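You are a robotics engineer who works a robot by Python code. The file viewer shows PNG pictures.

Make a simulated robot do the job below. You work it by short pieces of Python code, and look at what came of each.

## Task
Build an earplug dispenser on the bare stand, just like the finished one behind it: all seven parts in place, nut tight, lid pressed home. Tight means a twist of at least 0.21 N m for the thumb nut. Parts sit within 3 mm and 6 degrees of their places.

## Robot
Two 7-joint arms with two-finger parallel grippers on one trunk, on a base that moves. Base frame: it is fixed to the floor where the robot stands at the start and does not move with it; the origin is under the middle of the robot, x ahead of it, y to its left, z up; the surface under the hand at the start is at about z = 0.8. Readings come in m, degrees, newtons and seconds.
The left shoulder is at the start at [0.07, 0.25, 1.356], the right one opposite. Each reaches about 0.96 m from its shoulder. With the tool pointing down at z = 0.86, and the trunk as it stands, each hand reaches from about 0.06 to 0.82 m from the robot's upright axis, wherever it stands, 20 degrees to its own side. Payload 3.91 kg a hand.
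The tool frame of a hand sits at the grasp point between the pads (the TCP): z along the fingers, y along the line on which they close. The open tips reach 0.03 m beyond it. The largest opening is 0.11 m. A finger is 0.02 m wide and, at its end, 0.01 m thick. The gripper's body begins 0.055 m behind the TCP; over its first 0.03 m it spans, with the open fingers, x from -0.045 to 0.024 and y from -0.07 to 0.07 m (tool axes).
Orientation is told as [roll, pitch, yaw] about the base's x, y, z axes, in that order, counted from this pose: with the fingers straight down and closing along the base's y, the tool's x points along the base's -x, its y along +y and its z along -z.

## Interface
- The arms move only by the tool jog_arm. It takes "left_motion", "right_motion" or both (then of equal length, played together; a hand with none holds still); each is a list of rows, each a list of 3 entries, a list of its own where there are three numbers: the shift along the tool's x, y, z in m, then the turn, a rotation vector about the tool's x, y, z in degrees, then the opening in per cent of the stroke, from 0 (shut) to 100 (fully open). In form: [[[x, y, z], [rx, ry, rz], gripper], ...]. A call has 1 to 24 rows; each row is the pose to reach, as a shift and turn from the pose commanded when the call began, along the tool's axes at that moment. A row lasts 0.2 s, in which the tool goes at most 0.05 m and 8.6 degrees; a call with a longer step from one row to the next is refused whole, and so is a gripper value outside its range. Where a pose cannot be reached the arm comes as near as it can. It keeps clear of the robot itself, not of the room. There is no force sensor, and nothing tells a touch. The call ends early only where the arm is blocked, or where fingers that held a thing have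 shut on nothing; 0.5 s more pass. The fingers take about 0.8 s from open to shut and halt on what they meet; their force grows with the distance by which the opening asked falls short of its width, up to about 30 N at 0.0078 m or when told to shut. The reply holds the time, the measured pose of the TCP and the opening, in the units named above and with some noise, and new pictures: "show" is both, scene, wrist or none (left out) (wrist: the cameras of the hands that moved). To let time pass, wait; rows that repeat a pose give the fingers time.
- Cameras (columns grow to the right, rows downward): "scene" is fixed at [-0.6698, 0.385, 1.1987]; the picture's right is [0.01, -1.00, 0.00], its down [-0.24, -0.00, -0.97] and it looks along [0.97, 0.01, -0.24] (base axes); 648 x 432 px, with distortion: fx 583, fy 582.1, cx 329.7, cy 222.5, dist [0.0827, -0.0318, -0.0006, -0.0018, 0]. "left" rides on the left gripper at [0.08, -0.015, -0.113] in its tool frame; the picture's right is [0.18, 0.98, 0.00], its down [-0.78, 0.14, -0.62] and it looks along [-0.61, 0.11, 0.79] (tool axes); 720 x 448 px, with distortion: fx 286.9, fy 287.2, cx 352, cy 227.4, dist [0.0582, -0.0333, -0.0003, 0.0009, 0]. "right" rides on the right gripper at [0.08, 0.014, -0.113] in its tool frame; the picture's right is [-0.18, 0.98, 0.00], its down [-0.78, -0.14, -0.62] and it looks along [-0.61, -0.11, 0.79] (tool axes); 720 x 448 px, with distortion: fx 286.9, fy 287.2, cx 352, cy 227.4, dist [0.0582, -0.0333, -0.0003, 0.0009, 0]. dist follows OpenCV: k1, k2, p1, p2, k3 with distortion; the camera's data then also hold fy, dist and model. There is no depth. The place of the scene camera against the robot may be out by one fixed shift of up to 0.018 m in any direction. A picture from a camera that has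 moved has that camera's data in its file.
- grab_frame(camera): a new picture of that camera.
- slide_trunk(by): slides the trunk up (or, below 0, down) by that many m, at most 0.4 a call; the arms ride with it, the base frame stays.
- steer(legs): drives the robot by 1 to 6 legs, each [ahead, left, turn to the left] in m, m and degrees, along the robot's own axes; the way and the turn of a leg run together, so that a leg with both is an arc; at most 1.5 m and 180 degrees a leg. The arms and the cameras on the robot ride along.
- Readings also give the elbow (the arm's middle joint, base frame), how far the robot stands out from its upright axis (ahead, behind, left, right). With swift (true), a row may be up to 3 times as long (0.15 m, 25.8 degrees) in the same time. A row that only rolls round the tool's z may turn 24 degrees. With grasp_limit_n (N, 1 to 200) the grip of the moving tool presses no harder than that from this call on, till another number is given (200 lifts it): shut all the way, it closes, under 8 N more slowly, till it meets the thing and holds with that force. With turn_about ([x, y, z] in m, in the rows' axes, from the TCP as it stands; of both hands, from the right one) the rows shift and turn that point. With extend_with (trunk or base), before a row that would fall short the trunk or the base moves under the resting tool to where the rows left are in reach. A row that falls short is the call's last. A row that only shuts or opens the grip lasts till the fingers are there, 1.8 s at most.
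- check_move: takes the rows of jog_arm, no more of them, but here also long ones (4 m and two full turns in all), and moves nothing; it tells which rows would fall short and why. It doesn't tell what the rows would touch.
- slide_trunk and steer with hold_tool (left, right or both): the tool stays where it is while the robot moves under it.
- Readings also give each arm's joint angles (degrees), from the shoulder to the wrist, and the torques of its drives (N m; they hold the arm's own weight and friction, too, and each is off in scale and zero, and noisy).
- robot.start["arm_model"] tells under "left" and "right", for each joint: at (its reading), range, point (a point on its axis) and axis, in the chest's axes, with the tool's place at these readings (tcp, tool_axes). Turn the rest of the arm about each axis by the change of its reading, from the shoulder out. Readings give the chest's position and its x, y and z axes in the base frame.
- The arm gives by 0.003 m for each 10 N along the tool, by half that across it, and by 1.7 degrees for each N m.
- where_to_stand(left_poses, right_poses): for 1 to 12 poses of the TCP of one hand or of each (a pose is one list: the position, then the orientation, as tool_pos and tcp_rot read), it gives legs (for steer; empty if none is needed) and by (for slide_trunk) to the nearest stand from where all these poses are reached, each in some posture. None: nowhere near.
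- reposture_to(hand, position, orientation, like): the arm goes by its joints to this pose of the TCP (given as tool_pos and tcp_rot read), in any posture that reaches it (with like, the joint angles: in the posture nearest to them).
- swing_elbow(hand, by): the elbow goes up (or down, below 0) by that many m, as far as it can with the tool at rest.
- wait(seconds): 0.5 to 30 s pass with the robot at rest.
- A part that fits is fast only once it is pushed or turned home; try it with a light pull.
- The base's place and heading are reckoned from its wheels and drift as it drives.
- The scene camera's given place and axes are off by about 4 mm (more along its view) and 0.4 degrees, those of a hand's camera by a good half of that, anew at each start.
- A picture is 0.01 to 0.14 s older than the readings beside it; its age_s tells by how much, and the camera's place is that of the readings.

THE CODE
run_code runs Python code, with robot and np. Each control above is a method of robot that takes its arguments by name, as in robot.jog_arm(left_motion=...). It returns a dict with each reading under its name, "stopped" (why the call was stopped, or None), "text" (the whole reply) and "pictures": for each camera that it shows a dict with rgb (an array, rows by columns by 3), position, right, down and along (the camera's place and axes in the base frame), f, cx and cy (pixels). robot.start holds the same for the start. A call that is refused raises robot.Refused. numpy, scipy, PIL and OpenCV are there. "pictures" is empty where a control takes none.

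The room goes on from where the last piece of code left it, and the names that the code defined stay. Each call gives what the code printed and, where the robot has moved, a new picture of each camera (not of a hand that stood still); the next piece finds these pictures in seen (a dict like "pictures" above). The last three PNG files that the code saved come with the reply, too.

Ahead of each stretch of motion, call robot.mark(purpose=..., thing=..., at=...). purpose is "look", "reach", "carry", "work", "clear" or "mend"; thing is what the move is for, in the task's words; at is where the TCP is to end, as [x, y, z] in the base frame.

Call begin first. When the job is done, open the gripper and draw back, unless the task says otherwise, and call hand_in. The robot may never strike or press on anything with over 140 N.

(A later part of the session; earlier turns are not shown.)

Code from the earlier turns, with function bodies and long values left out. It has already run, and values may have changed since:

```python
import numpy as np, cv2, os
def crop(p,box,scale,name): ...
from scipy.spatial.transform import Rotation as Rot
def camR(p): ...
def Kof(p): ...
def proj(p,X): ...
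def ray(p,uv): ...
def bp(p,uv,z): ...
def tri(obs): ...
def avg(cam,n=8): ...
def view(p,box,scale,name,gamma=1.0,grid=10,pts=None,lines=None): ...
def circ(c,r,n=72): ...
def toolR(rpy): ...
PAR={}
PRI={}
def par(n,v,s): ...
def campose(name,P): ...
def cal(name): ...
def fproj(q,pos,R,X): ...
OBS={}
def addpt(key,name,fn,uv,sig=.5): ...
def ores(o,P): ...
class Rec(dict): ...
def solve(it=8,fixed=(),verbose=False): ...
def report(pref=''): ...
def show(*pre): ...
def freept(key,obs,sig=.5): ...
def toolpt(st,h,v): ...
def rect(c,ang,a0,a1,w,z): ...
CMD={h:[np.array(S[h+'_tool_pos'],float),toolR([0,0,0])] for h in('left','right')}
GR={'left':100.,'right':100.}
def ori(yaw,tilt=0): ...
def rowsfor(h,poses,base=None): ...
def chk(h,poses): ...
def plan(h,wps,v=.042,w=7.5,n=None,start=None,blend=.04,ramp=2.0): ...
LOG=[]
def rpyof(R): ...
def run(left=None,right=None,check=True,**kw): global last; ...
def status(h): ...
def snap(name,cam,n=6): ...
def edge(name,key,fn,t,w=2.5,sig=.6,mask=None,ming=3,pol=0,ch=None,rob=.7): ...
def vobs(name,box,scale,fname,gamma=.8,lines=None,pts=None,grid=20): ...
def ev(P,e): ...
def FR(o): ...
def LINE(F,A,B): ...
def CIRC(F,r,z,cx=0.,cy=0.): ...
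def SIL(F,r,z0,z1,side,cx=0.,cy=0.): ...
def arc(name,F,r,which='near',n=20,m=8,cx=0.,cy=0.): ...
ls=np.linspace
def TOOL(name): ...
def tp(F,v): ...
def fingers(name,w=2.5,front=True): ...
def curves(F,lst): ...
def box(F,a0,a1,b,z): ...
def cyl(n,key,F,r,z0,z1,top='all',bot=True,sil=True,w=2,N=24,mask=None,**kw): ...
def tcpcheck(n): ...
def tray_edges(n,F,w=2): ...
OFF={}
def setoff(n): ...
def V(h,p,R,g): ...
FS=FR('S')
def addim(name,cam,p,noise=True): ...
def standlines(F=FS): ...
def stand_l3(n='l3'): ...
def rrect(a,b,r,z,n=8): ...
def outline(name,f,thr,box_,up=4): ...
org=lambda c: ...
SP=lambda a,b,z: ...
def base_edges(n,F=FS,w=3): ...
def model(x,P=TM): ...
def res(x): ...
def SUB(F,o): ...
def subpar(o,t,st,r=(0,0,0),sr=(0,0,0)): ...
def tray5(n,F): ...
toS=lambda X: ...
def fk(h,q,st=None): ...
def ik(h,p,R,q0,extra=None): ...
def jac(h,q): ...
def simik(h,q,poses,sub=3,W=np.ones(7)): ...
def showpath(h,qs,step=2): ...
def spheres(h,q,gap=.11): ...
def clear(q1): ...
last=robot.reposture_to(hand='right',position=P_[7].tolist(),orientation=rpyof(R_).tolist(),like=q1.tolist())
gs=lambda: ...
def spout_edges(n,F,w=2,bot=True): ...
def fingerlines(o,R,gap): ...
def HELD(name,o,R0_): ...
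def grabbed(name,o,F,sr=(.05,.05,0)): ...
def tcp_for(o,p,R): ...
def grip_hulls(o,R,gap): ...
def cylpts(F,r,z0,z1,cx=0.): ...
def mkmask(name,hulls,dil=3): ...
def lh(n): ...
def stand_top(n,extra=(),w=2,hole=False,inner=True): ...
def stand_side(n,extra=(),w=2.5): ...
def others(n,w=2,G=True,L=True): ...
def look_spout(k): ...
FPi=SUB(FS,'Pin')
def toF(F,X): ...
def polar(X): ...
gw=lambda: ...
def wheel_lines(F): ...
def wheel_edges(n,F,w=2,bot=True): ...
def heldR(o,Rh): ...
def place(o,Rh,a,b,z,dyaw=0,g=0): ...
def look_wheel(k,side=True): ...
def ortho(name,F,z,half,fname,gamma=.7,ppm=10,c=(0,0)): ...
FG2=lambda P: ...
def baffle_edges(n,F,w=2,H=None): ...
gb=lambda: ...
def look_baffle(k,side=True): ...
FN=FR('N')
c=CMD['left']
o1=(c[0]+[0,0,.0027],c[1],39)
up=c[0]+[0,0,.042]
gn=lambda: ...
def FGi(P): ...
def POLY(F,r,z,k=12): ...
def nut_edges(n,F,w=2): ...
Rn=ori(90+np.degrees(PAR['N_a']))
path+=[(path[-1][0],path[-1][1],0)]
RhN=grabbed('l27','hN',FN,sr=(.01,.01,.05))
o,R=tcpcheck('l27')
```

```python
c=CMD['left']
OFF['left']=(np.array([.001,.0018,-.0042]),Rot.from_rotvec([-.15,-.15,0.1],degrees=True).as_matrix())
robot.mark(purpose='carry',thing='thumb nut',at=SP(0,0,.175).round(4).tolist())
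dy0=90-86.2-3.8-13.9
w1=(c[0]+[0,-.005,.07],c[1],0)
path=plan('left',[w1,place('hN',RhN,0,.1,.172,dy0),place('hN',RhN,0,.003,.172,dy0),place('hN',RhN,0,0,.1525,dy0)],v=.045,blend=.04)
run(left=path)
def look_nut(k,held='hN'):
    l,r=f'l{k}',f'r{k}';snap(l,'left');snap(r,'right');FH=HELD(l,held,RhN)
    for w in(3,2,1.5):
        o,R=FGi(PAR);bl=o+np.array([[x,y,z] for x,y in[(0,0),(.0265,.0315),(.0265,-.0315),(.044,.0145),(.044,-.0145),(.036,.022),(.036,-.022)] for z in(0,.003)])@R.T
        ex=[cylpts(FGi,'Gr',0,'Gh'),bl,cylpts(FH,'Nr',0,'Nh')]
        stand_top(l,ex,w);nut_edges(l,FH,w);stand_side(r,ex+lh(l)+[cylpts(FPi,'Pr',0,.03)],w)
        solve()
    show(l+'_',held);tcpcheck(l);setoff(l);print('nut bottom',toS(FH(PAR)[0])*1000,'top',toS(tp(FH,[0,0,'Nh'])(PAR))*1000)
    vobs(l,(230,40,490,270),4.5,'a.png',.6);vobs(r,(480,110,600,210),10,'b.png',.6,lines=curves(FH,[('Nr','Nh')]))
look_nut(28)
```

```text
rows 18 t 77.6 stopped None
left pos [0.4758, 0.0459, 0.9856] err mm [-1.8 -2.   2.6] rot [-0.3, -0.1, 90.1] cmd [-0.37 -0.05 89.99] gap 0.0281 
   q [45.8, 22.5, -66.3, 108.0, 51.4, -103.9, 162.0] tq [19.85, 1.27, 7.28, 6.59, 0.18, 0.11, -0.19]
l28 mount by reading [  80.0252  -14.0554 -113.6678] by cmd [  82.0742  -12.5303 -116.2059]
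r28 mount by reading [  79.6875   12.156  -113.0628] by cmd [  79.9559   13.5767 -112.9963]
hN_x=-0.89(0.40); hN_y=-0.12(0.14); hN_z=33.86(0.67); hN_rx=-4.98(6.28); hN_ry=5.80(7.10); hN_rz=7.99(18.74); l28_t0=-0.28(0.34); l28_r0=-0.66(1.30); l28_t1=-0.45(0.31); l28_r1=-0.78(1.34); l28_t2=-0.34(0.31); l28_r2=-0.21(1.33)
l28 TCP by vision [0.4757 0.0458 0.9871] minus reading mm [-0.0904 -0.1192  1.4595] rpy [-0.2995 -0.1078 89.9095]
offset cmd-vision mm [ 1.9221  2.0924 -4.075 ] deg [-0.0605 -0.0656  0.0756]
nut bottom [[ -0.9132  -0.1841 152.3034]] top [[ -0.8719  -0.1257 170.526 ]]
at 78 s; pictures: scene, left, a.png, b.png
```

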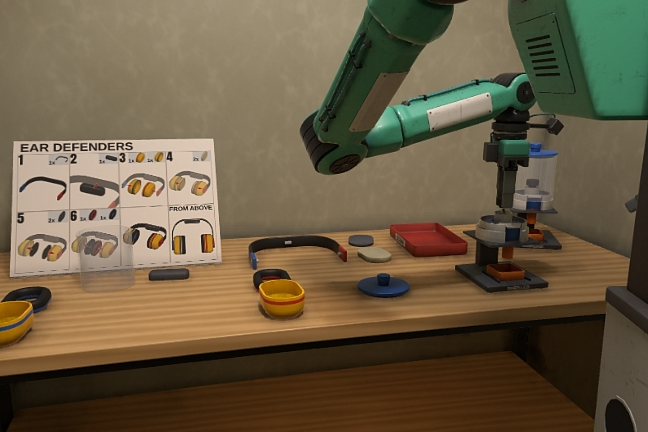

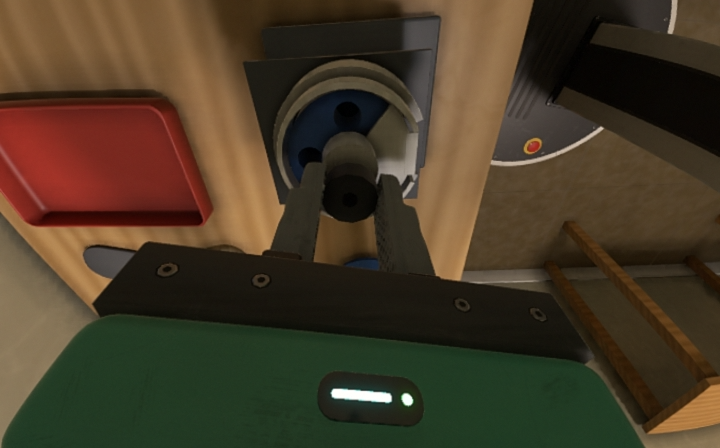

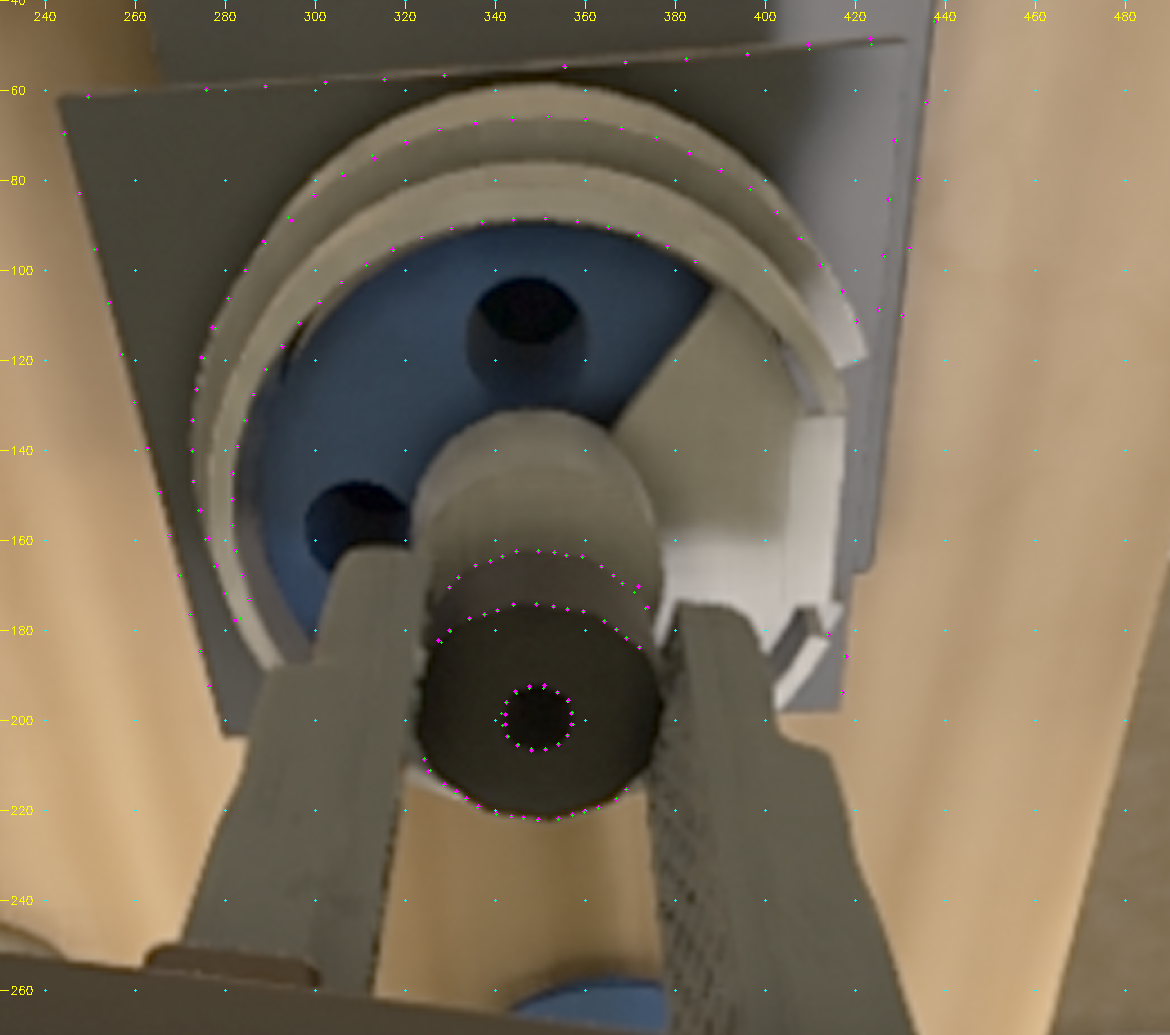

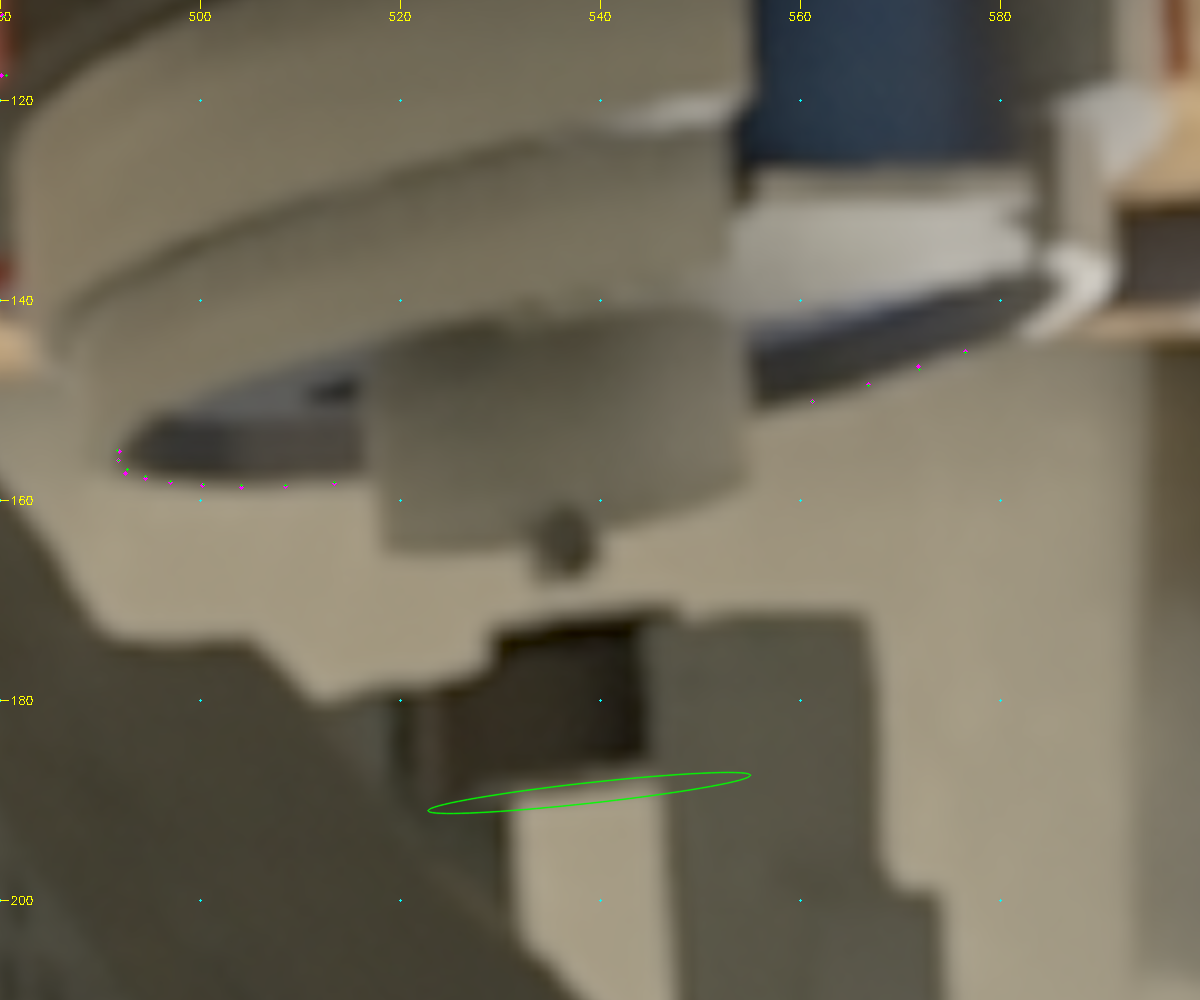

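```python
c=CMD['left'];RS=FS(PAR)[1]
run(left=[(c[0]+RS@np.array([.0008,.0002,-d]),c[1],0) for d in(.002,.005,.008,.0108)])
look_nut(29)
```

```text
rows 4 t 78.7 stopped None
left pos [0.4771, 0.0472, 0.9768] err mm [-1.3 -1.1  4.6] rot [-0.3, 0.0, 90.1] cmd [-0.37 -0.05 89.99] gap 0.0281 
   q [45.3, 22.4, -66.5, 107.2, 50.8, -103.1, 161.3] tq [16.79, 2.94, 4.56, 3.1, -0.49, 0.26, -0.19]
l29 mount by reading [  81.5238  -14.1539 -113.8275] by cmd [  82.4572  -13.2159 -118.5019]
r29 mount by reading [  81.6322   13.146  -113.3757] by cmd [  80.8921   14.7595 -113.363 ]
hN_x=-0.84(0.39); hN_y=-0.09(0.13); hN_z=33.76(0.65); hN_rx=-3.48(5.80); hN_ry=6.90(6.39); hN_rz=14.58(16.13); l29_t0=0.23(0.32); l29_r0=-0.97(1.30); l29_t1=0.13(0.30); l29_r1=0.09(1.33); l29_t2=-1.04(0.30); l29_r2=-0.87(1.29)
l29 TCP by vision [0.4766 0.0456 0.9794] minus reading mm [-0.5114 -1.565   2.6437] rpy [-0.2913 -0.0671 89.8661]
offset cmd-vision mm [ 1.7723  2.6233 -7.2592] deg [-0.0199 -0.0738  0.119 ]
nut bottom [[ -0.1179  -0.6628 144.7972]] top [[ -0.058   -0.6233 163.0368]]
at 79 s; pictures: scene, left, a.png, b.png
```

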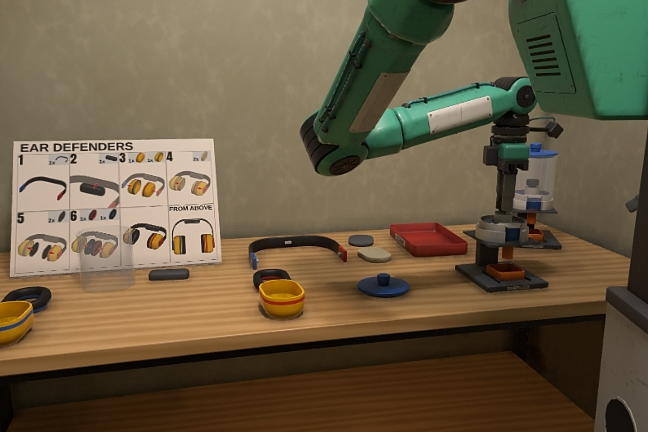

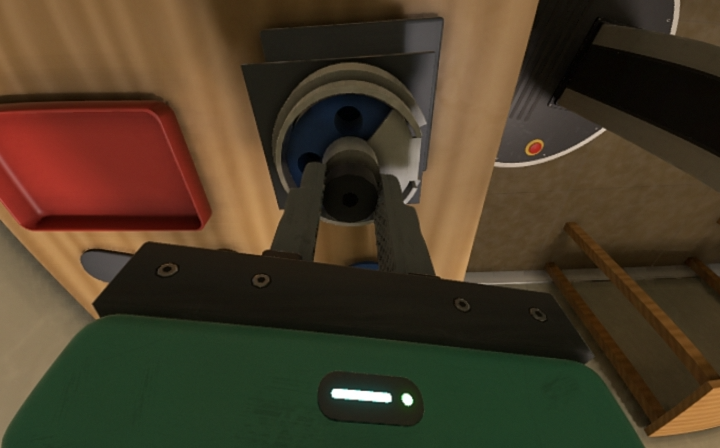

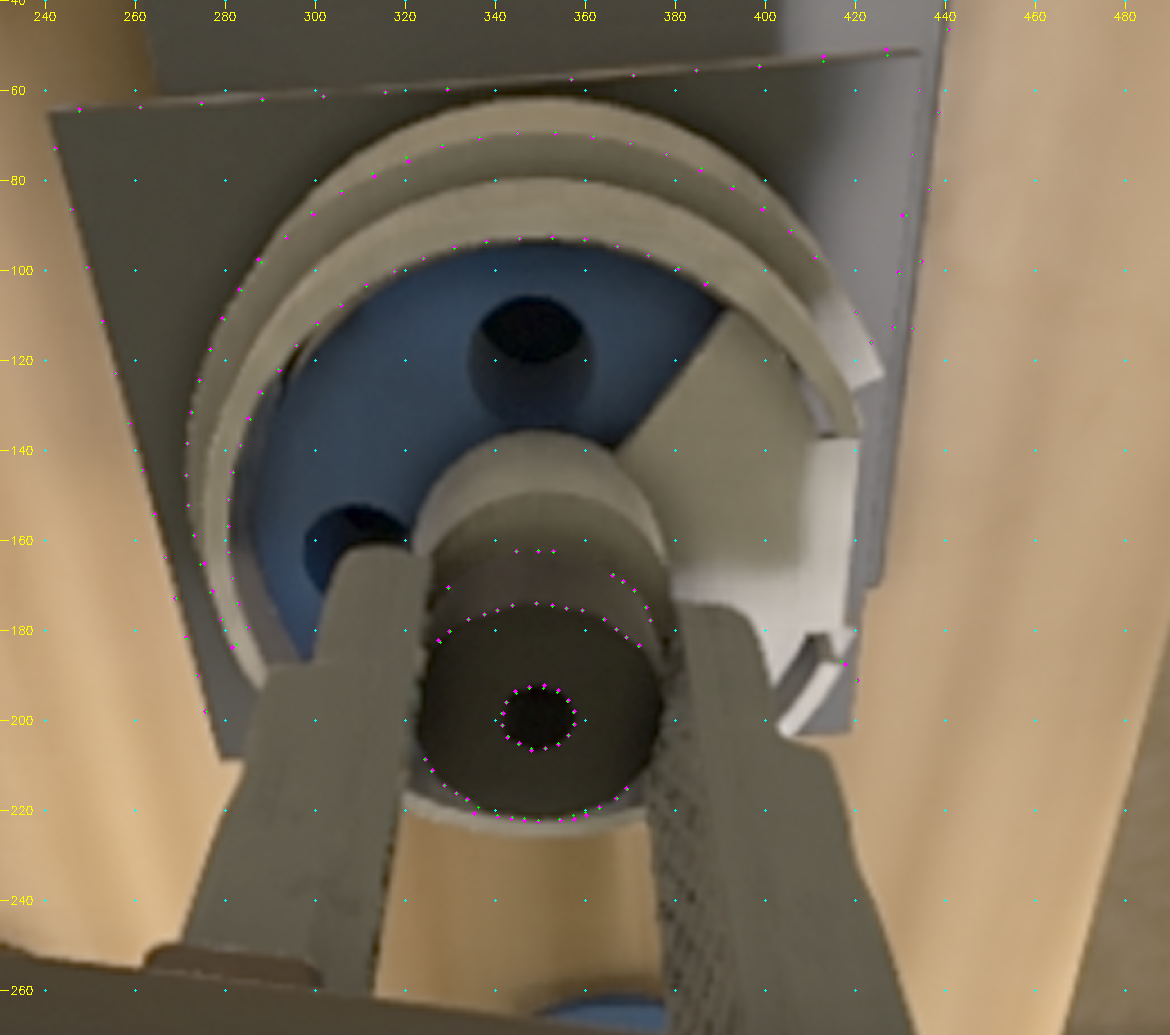

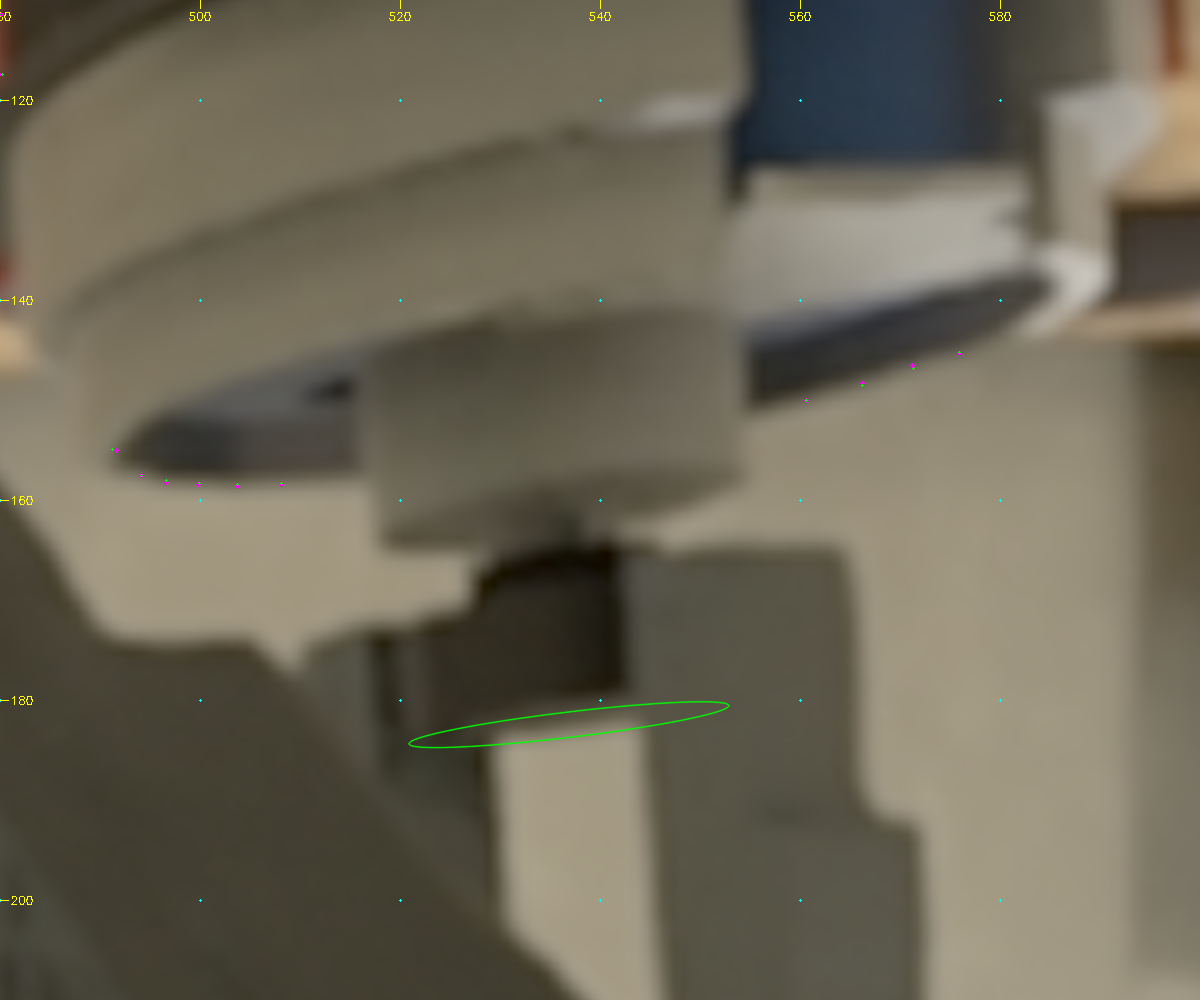

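```python
OFF['left']=(np.array([.0015,.002,-.0042]),Rot.from_rotvec([-.08,-.05,0.1],degrees=True).as_matrix())
def nutpose(yaw,z,g=0):
    R=ori(yaw);return V('left',tcp_for('hN',SP(0,0,z),R),R,g)
for tot in(120,180,240,300,330):
    ps=[nutpose(90-a,.142) for a in ls(0,tot,int(tot/20)+1)[1:]]
    print(tot,robot.check_move(left_motion=rowsfor('left',ps))['text'])
print(rowsfor('left',ps)[:3]);print(last['text'])
```

```text
120 every row is in reach
180 every row is in reach
240 left hand would fall short: row 10, 11, 12 (row 10: joint 6, 7 at its end (1 is at the shoulder); short by 0.001 m and 133.0 degrees; another posture of the arm reaches the last pose; with extend_with the robot looks for a place from which the rows are in reach)
300 left hand would fall short: row 10, 11, 12, 13, 14, 15 (row 10: joint 6, 7 at its end (1 is at the shoulder); short by 0.001 m and 133.0 degrees; another posture of the arm reaches the last pose; with extend_with the robot looks for a place from which the rows are in reach)
330 left hand would fall short: row 9, 10, 11, 12, 13, 14, 15, 16 (row 9: joint 6, 7 at its end (1 is at the shoulder); short by 0.002 m and 147.0 degrees; another posture of the arm reaches the last pose; with extend_with the robot looks for a place from which the rows are in reach)
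[[[-0.0001727815270673688, 0.0004294526831071161, -0.00026655992283341914], [-0.28885291605422503, 0.18229022718151927, 20.509675849431886], 0.0], [[-0.00035423536054513926, 0.000669849043949864, -0.00026794188146465154], [-0.25566840761413956, 0.234834402805321, 41.13461356549517], 0.0], [[-0.0006087400622061149, 0.0008309220228421945, -0.0002687580328589238], [-0.21530149877065546, 0.28447662141777175, 61.75954793183636], 0.0]]
t: 78.7
left_tool_pos: [0.4771, 0.0472, 0.9768]
left_tcp_rot: [-0.3, 0.0, 90.1]
left_finger_gap: 0.0281
left_joint angles: [45.3, 22.4, -66.5, 107.2, 50.8, -103.1, 161.3]
left_joint torques: [16.79, 2.94, 4.56, 3.1, -0.49, 0.26, -0.19]
left_elbow: [0.3431, 0.388, 1.0967]
right_tool_pos: [0.3845, -0.2073, 0.995]
right_tcp_rot: [-7.3, -51.2, 33.5]
right_finger_gap: 0.1101
right_joint angles: [-28.6, 2.8, 2.7, 140.2, 24.5, -63.9, -30.4]
right_joint torques: [-0.85, 1.12, -0.13, 7.16, 0.18, 0.55, 0.2]
right_elbow: [-0.1051, -0.2709, 0.9975]
left joints allow a turn about the tool's z of: [350.0, -20.0]
trunk travel left (down, up): [-0.791, 0.149]
robot x, y, heading: [-0.0005, 0.0012, 0.4]
stands out: [0.533, 0.29, 0.461, 0.324]
chest position: [0.0017, -0.0008, 1.3554]
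chest axes: [[1.0, -0.0001, -0.0011], [0.0001, 1.0, 0.0003], [0.0011, -0.0003, 1.0]]
at 79 s; pictures: scene
```

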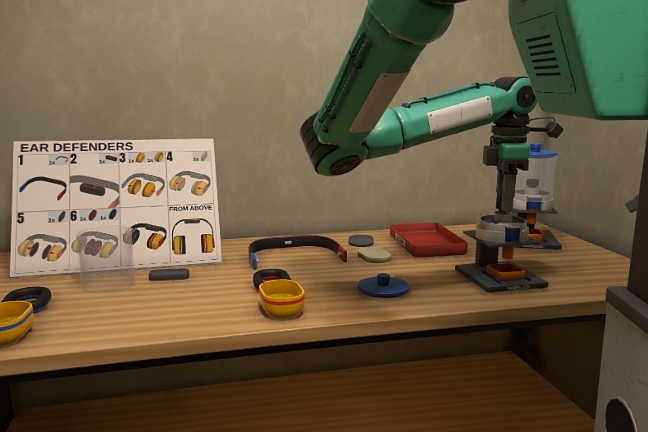

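```python
print(robot.check_move(left_motion=[[[0,0,0],[0,0,a],0] for a in range(20,341,20)])['text'])
qn=np.array(last['left_joint angles']);P_,R_=fk('left',qn)
for dz in(0,.05,.09,.12,.15):
    q,c_=ik('left',P_[7],R_,qn,lambda q,P:[(P[3][2]-P_[3][2]-dz)*1000]);print(dz,q.round(1),round(c_,3),fk('left',q)[0][3])
snap('s29','scene');view(cal('s29'),(400,60,600,200),6,'a.png',.6,20,pts=[P_[5],P_[5]+(P_[3]-P_[5])/.37*.095])
```

```text
every row is in reach
0 [  45.3   22.4  -66.5  107.2   50.8 -103.1  161.3] 0.0 [0.3414 0.3824 1.098 ]
0.05 [ 54.9  25.2 -77.9 107.2  58.3 -95.  167.1] 0.0 [0.3731 0.3995 1.148 ]
0.09 [ 62.4  26.1 -86.7 107.2  63.3 -88.6 170.7] 0.001 [0.3943 0.4049 1.188 ]
0.12 [ 67.8  26.2 -93.  107.   67.  -83.8 172. ] 2.346 [0.4077 0.4053 1.2176]
0.15 [ 73.1  25.8 -99.  106.5  71.2 -78.8 172. ] 20.867 [0.4193 0.403  1.2472]
at 79 s; pictures: scene, a.png
```

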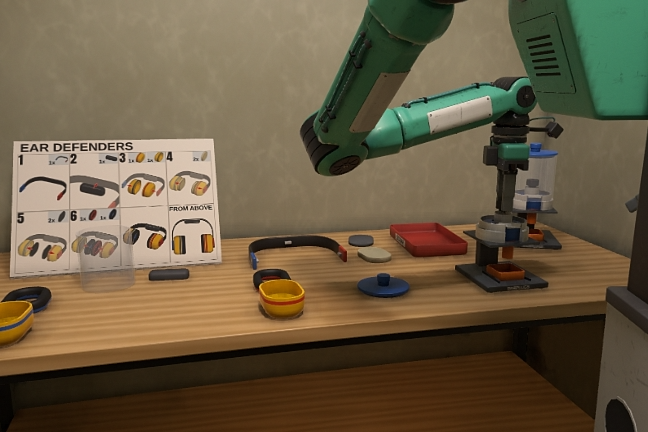

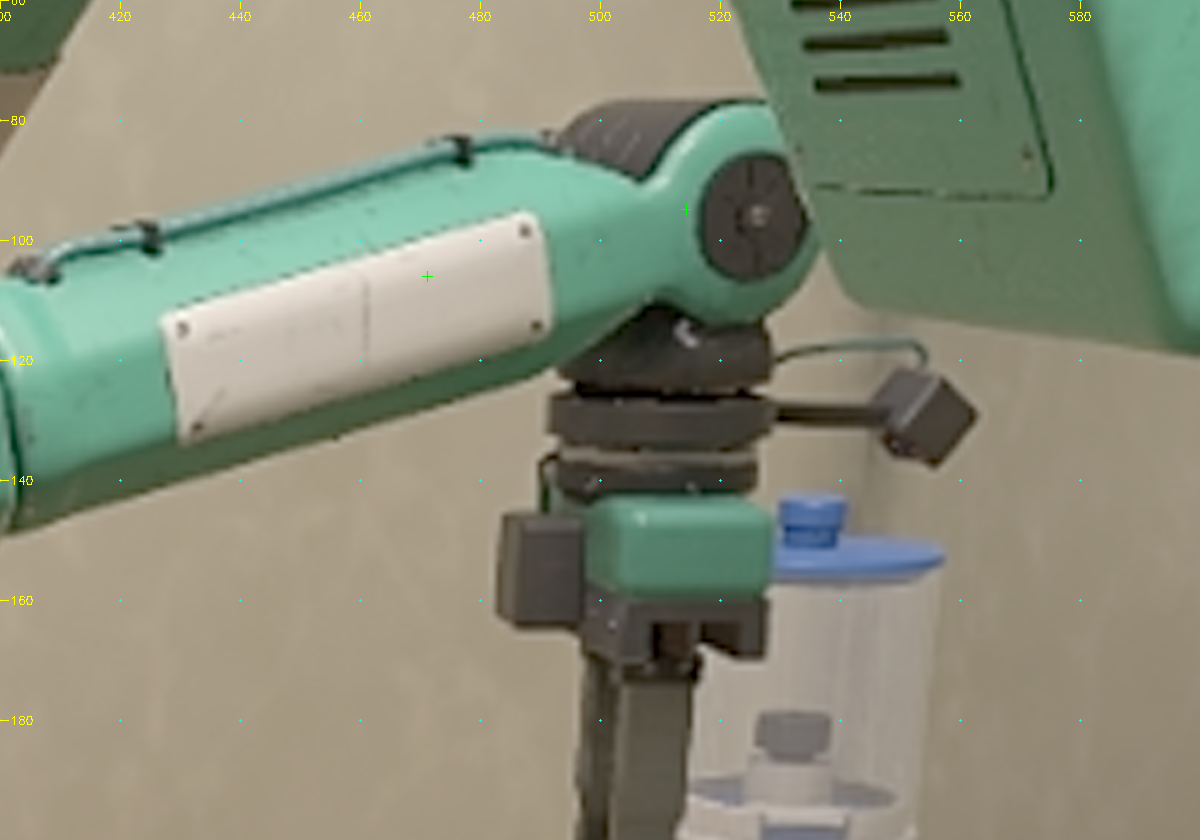

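```python
YAW=90.
def screw(da,z0,z1,step=20,g=0,**kw):
    global YAW,last
    n=int(np.ceil(abs(da)/step));p0,Rc=CMD['left'];rows=[]
    for i in range(1,n+1):
        p,R,_=nutpose(YAW-da*i/n,z0+(z1-z0)*i/n);rows.append([(Rc.T@(p-p0)).tolist(),[0,0,da*i/n],g])
    last=robot.jog_arm(left_motion=rows,**kw);YAW-=da;CMD['left']=[p,Rc@Rot.from_rotvec([0,0,da],degrees=True).as_matrix()];GR['left']=g
    LOG.append((last,{h:(CMD[h][0].copy(),CMD[h][1].copy()) for h in CMD}))
    print('t',last['t'],'stopped',last['stopped'],'yaw',YAW,last['left_elbow']);status('left')
robot.mark(purpose='work',thing='thumb nut',at=SP(0,0,.1735).round(4).tolist())
screw(120,.1422,.141)
look_nut(30)
```

```text
t 80.5 stopped None yaw -30.0 [0.3946, 0.4087, 1.1797]
left pos [0.4771, 0.048, 0.9771] err mm [-0.5 -1.7  5.7] rot [0.0, -0.2, -30.0] cmd [  0.22  -0.29 -30.02] gap 0.027 
   q [61.6, 26.4, -86.0, 107.4, 63.0, -88.9, 50.4] tq [19.13, 2.6, 4.45, 2.91, -0.1, -0.5, -0.1]
l30 mount by reading [  81.3113  -15.8807 -113.2845] by cmd [  80.7135  -17.1559 -119.133 ]
r30 mount by reading [  81.8255   13.1641 -113.2342] by cmd [  80.6396   14.7119 -112.8793]
hN_x=-0.75(0.38); hN_y=-0.10(0.12); hN_z=33.59(0.64); hN_rx=-3.53(5.54); hN_ry=6.06(6.02); hN_rz=34.89(14.39); l30_t0=-0.00(0.31); l30_r0=0.87(1.26); l30_t1=0.22(0.31); l30_r1=-0.13(1.29); l30_t2=-0.54(0.26); l30_r2=-0.32(1.34)
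l30 TCP by vision [0.4757 0.0478 0.9789] minus reading mm [-1.3584 -0.2489  1.7526] rpy [  0.1134  -0.2413 -30.0161]
offset cmd-vision mm [ 1.8873  1.927  -7.4041] deg [ 0.0697 -0.0994  0.001 ]
nut bottom [[ -0.2873   0.1862 144.4034]] top [[ -0.3997   0.0703 162.6405]]
at 80 s; pictures: scene, left, a.png, b.png
```

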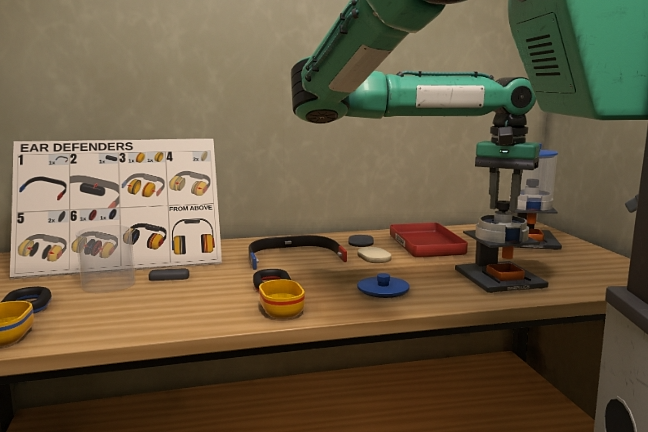

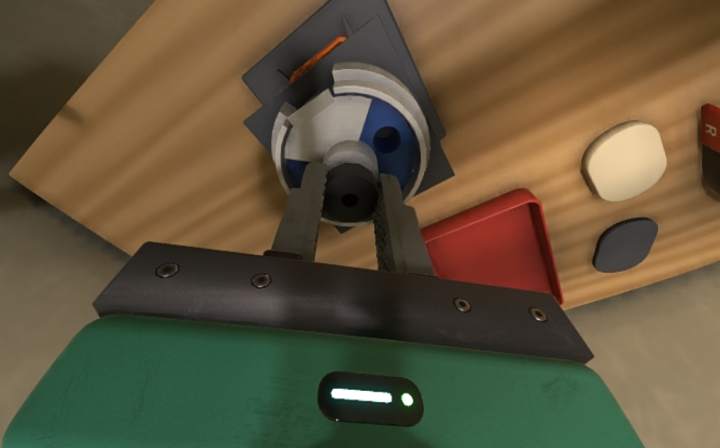

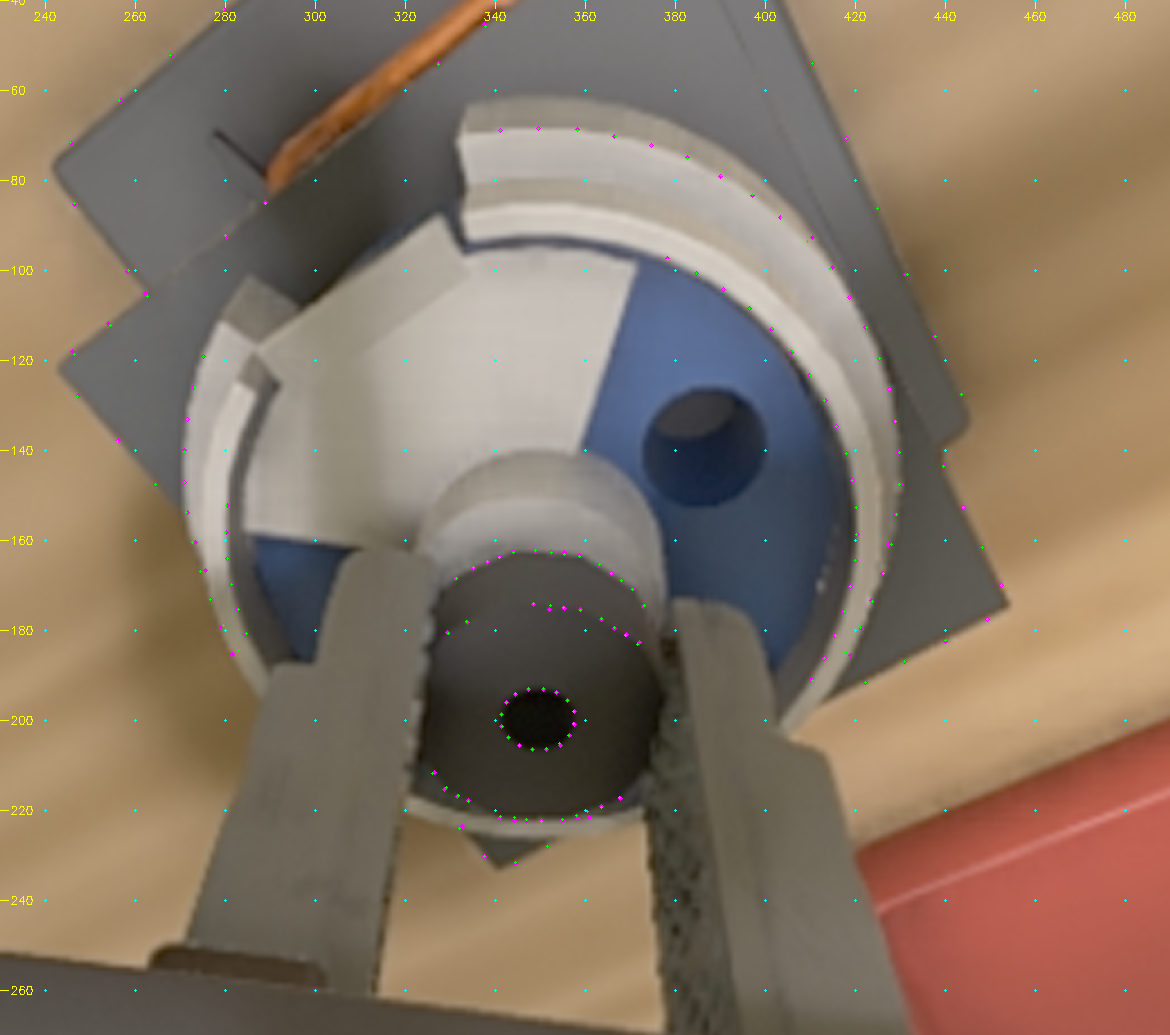

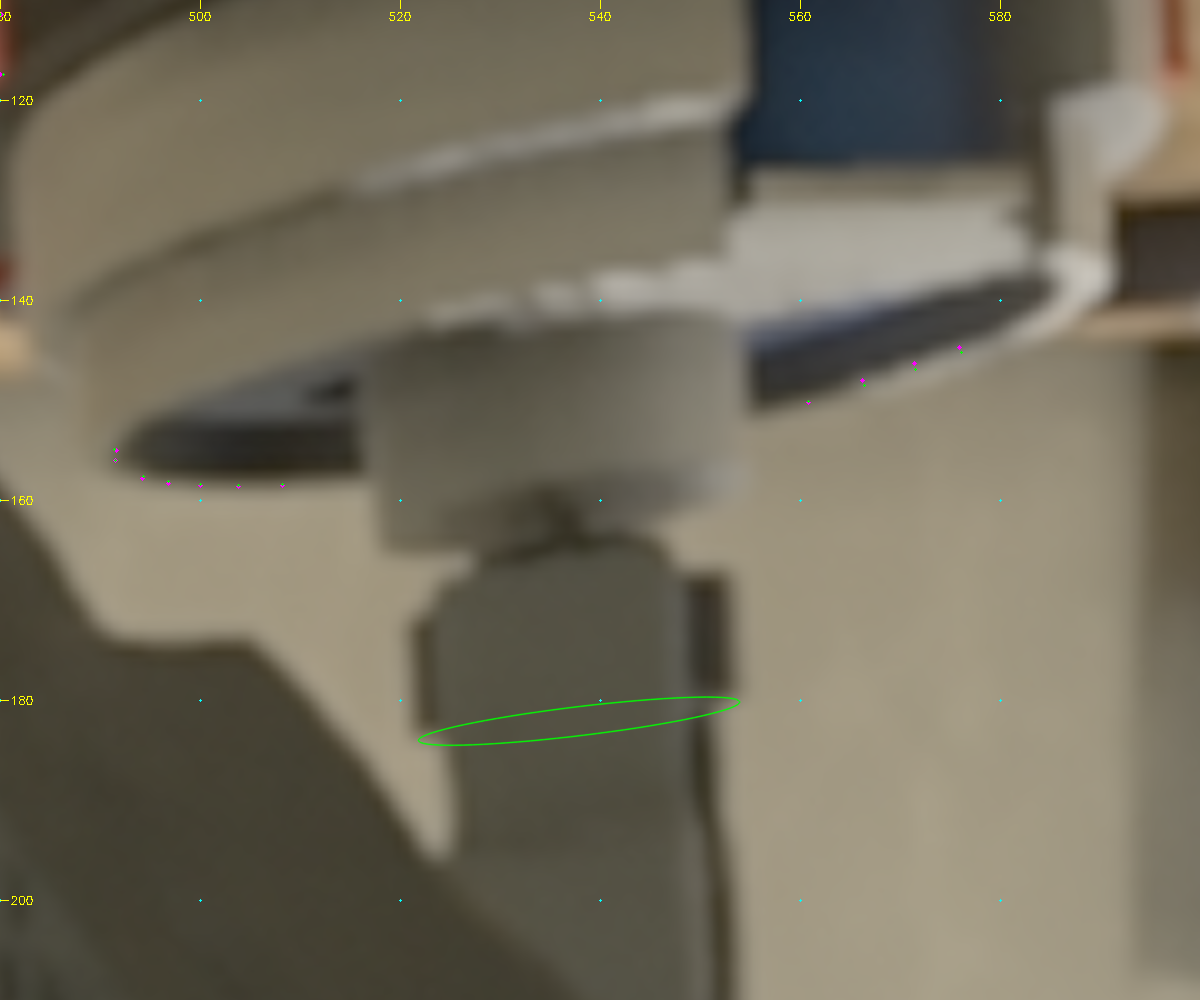

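```python
screw(210,.141,.140,step=21)
look_nut(31)
```

```text
Traceback (most recent call last):
  File "code63", line 2, in <module>
    screw(210,.141,.140,step=21)
    ~~~~~^^^^^^^^^^^^^^^^^^^^^^^
  File "code62", line 8, in screw
    last=robot.jog_arm(left_motion=rows,**kw);YAW-=da;CMD['left']=[p,Rc@Rot.from_rotvec([0,0,da],degrees=True).as_matrix()];GR['left']=g
Refused: row 1 steps farther than a row can; nothing moved
at 80 s; pictures: scene
```

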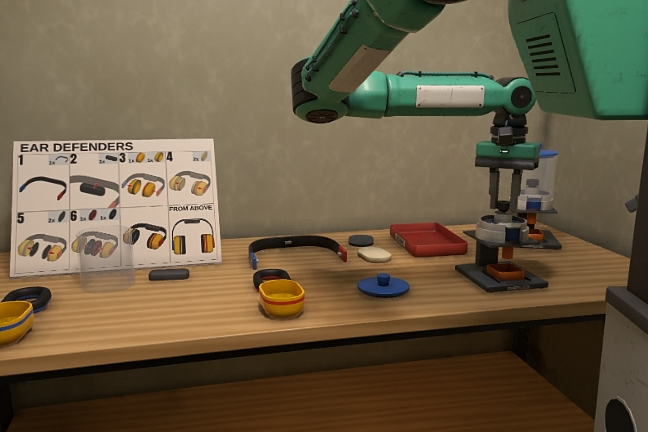

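```python
OFFN=np.array([.0016,.0019,-.0042])
def nutpose(yaw,z,g=0):
    R=ori(yaw);return SP(0,0,z)-R@np.array([-.0008,-.0001,.0337])+OFFN,R,g
screw(210,.1412,.1402,step=21)
look_nut(31)
```

```text
t 82.9 stopped None yaw -240.0 [0.4384, 0.3934, 1.2957]
left pos [0.4768, 0.046, 0.9758] err mm [-1.9 -2.3  5.2] rot [-0.1, 0.2, 120.3] cmd [ -0.34   0.14 119.98] gap 0.027 
   q [81.7, 23.7, -109.6, 107.2, 74.9, -70.5, -152.3] tq [20.7, 0.84, 6.03, 2.96, 0.36, 0.19, -0.21]
l31 mount by reading [  80.5556  -14.2835 -114.5948] by cmd [  81.4177  -12.4024 -119.8609]
r31 mount by reading [  81.6451   12.9527 -113.7844] by cmd [  80.7876   13.8292 -112.7854]
hN_x=-0.68(0.37); hN_y=-0.11(0.12); hN_z=33.46(0.63); hN_rx=-3.18(5.35); hN_ry=4.94(5.69); hN_rz=46.06(13.21); l31_t0=-0.56(0.34); l31_r0=-0.28(1.29); l31_t1=-0.34(0.30); l31_r1=-0.64(1.36); l31_t2=0.06(0.28); l31_r2=-0.08(1.30)
l31 TCP by vision [0.4772 0.0459 0.978 ] minus reading mm [ 0.4281 -0.1146  2.1999] rpy [ -0.0523   0.1831 120.0903]
offset cmd-vision mm [ 1.5037  2.4355 -7.4331] deg [ 0.1799 -0.2281 -0.1049]
nut bottom [[  0.1256  -0.6935 143.6765]] top [[  0.1742  -0.5458 161.9168]]
at 83 s; pictures: scene, left, a.png, b.png
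```

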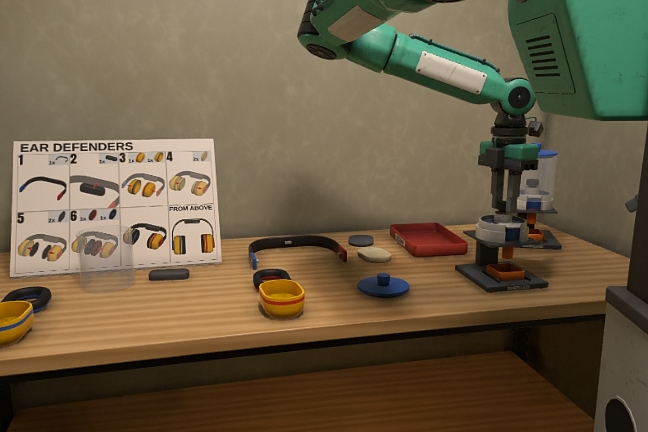

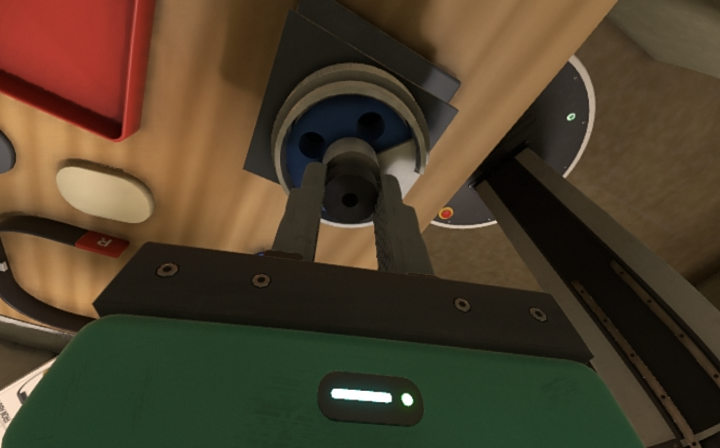

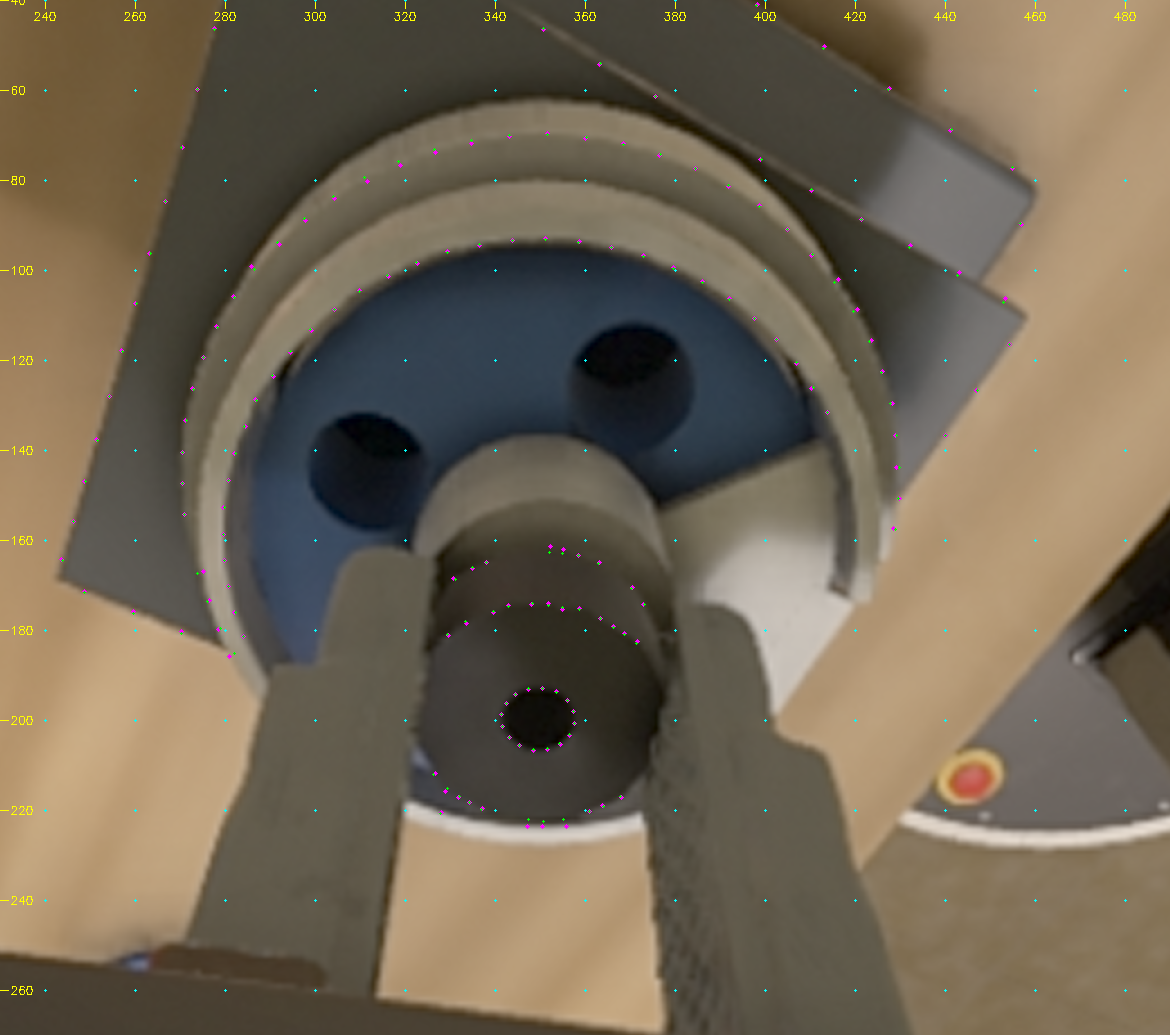

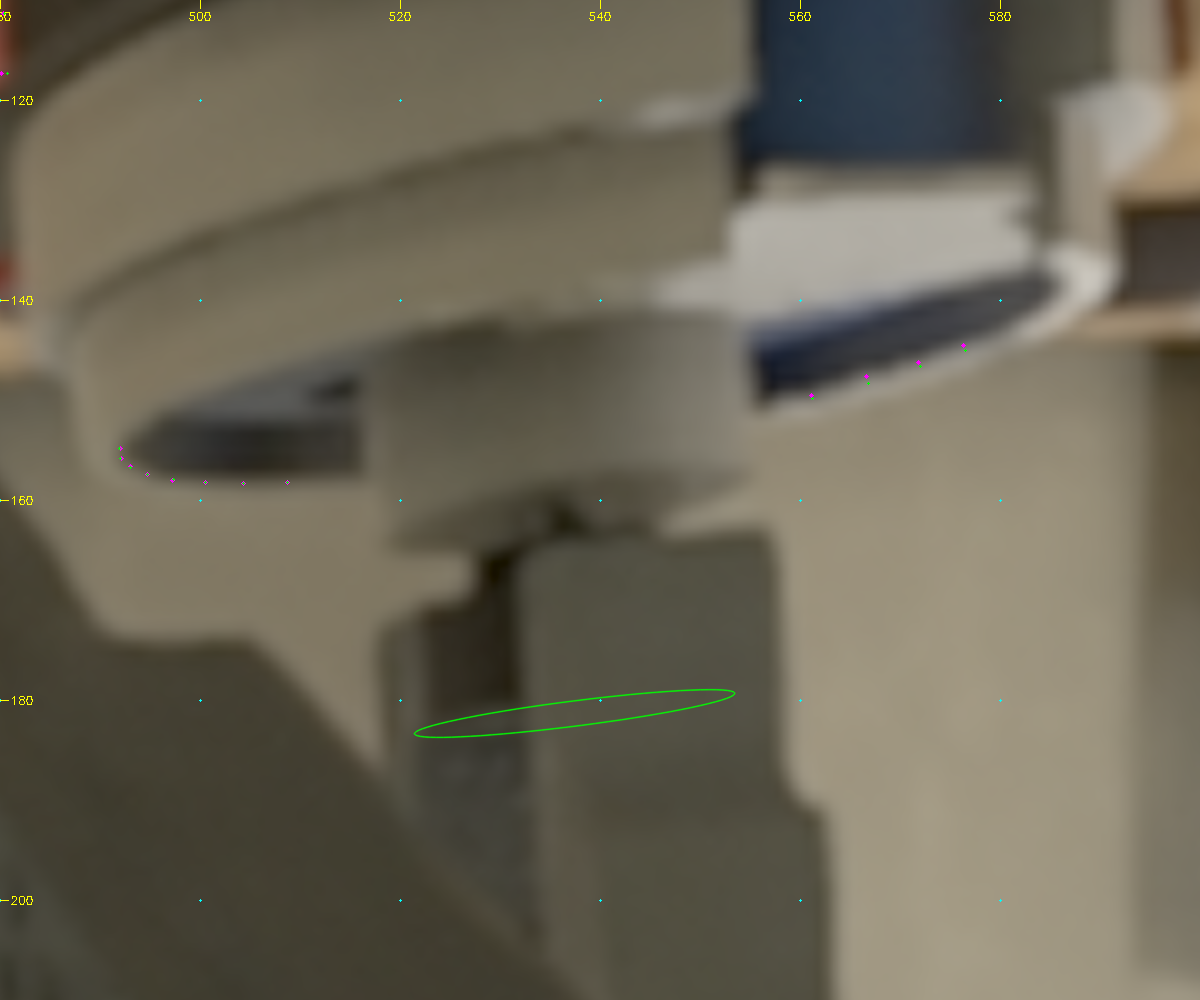

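```python
c=CMD['left']
run(left=[(c[0]+[0,0,d],c[1],0) for d in(.003,.0058)])
def look_nut2(k,show_=True):
    l,r=f'l{k}',f'r{k}';snap(l,'left');snap(r,'right');o=f'N{k}'
    subpar(o,(0,0,NZ[0]),(.0003,.0003,.003),r=(0,0,np.radians((YAW-90-13.9+15)%30-15)),sr=(.005,.005,.2));F=SUB(FS,o)
    for w in(3,2,1.5):
        O,R=FGi(PAR);bl=O+np.array([[x,y,z] for x,y in[(0,0),(.0265,.0315),(.0265,-.0315),(.044,.0145),(.044,-.0145),(.036,.022),(.036,-.022)] for z in(0,.003)])@R.T
        ex=[cylpts(FGi,'Gr',0,'Gh'),bl,cylpts(F,'Nr',0,'Nh')]
        stand_top(l,ex,w);nut_edges(l,F,w);stand_side(r,ex+lh(l)+[cylpts(FPi,'Pr',0,.03)],w)
        solve(4)
    show(l+'_',o+'_');O,R=tcpcheck(l);print('TCP in stand',toS(O)*1000,'cmd-vision',(CMD['left'][0]-O)*1000,'nut angle vs hand',(np.degrees(PAR[o+'_rz']+PAR['S_a'])-rpyof(R)[2]+15)%30-15);NZ[0]=PAR[o+'_z']
    if show_:vobs(l,(230,40,490,270),4,'a.png',.6);vobs(r,(480,110,600,210),8,'b.png',.6,lines=curves(F,[('Nr','Nh')]))
NZ=[.1437]
look_nut2(32)
```

```text
rows 2 t 83.4 stopped None
left pos [0.4769, 0.046, 0.9758] err mm [-1.8 -2.3 -0.6] rot [0.0, 0.2, 120.2] cmd [ -0.34   0.14 119.98] gap 0.027 
   q [81.7, 23.8, -109.6, 107.4, 74.9, -70.6, -152.3] tq [26.5, 0.77, 10.05, 3.17, 0.1, -0.27, -0.14]
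l32 mount by reading [  80.5812  -14.3097 -114.6194] by cmd [  81.5033  -12.5412 -114.0597]
r32 mount by reading [  81.5446   12.6551 -113.7813] by cmd [  80.7705   13.3372 -112.6979]
l32_t0=-0.46(0.33); l32_r0=0.01(1.27); l32_t1=-0.27(0.29); l32_r1=-0.40(1.33); l32_t2=0.07(0.27); l32_r2=0.06(1.26); N32_x=-0.02(0.16); N32_y=-0.25(0.24); N32_z=143.36(0.56); N32_rx=0.93(4.50); N32_ry=0.39(4.68); N32_rz=-134.49(33.63)
l32 TCP by vision [0.4773 0.0459 0.9781] minus reading mm [ 0.3569 -0.1469  2.2902] rpy [  0.0405   0.1626 120.0333]
TCP in stand [[  0.2086  -1.2719 177.2293]] cmd-vision [ 1.475   2.4678 -1.7233] nut angle vs hand 6.0564529022747
at 83 s; pictures: scene, a.png, b.png
```

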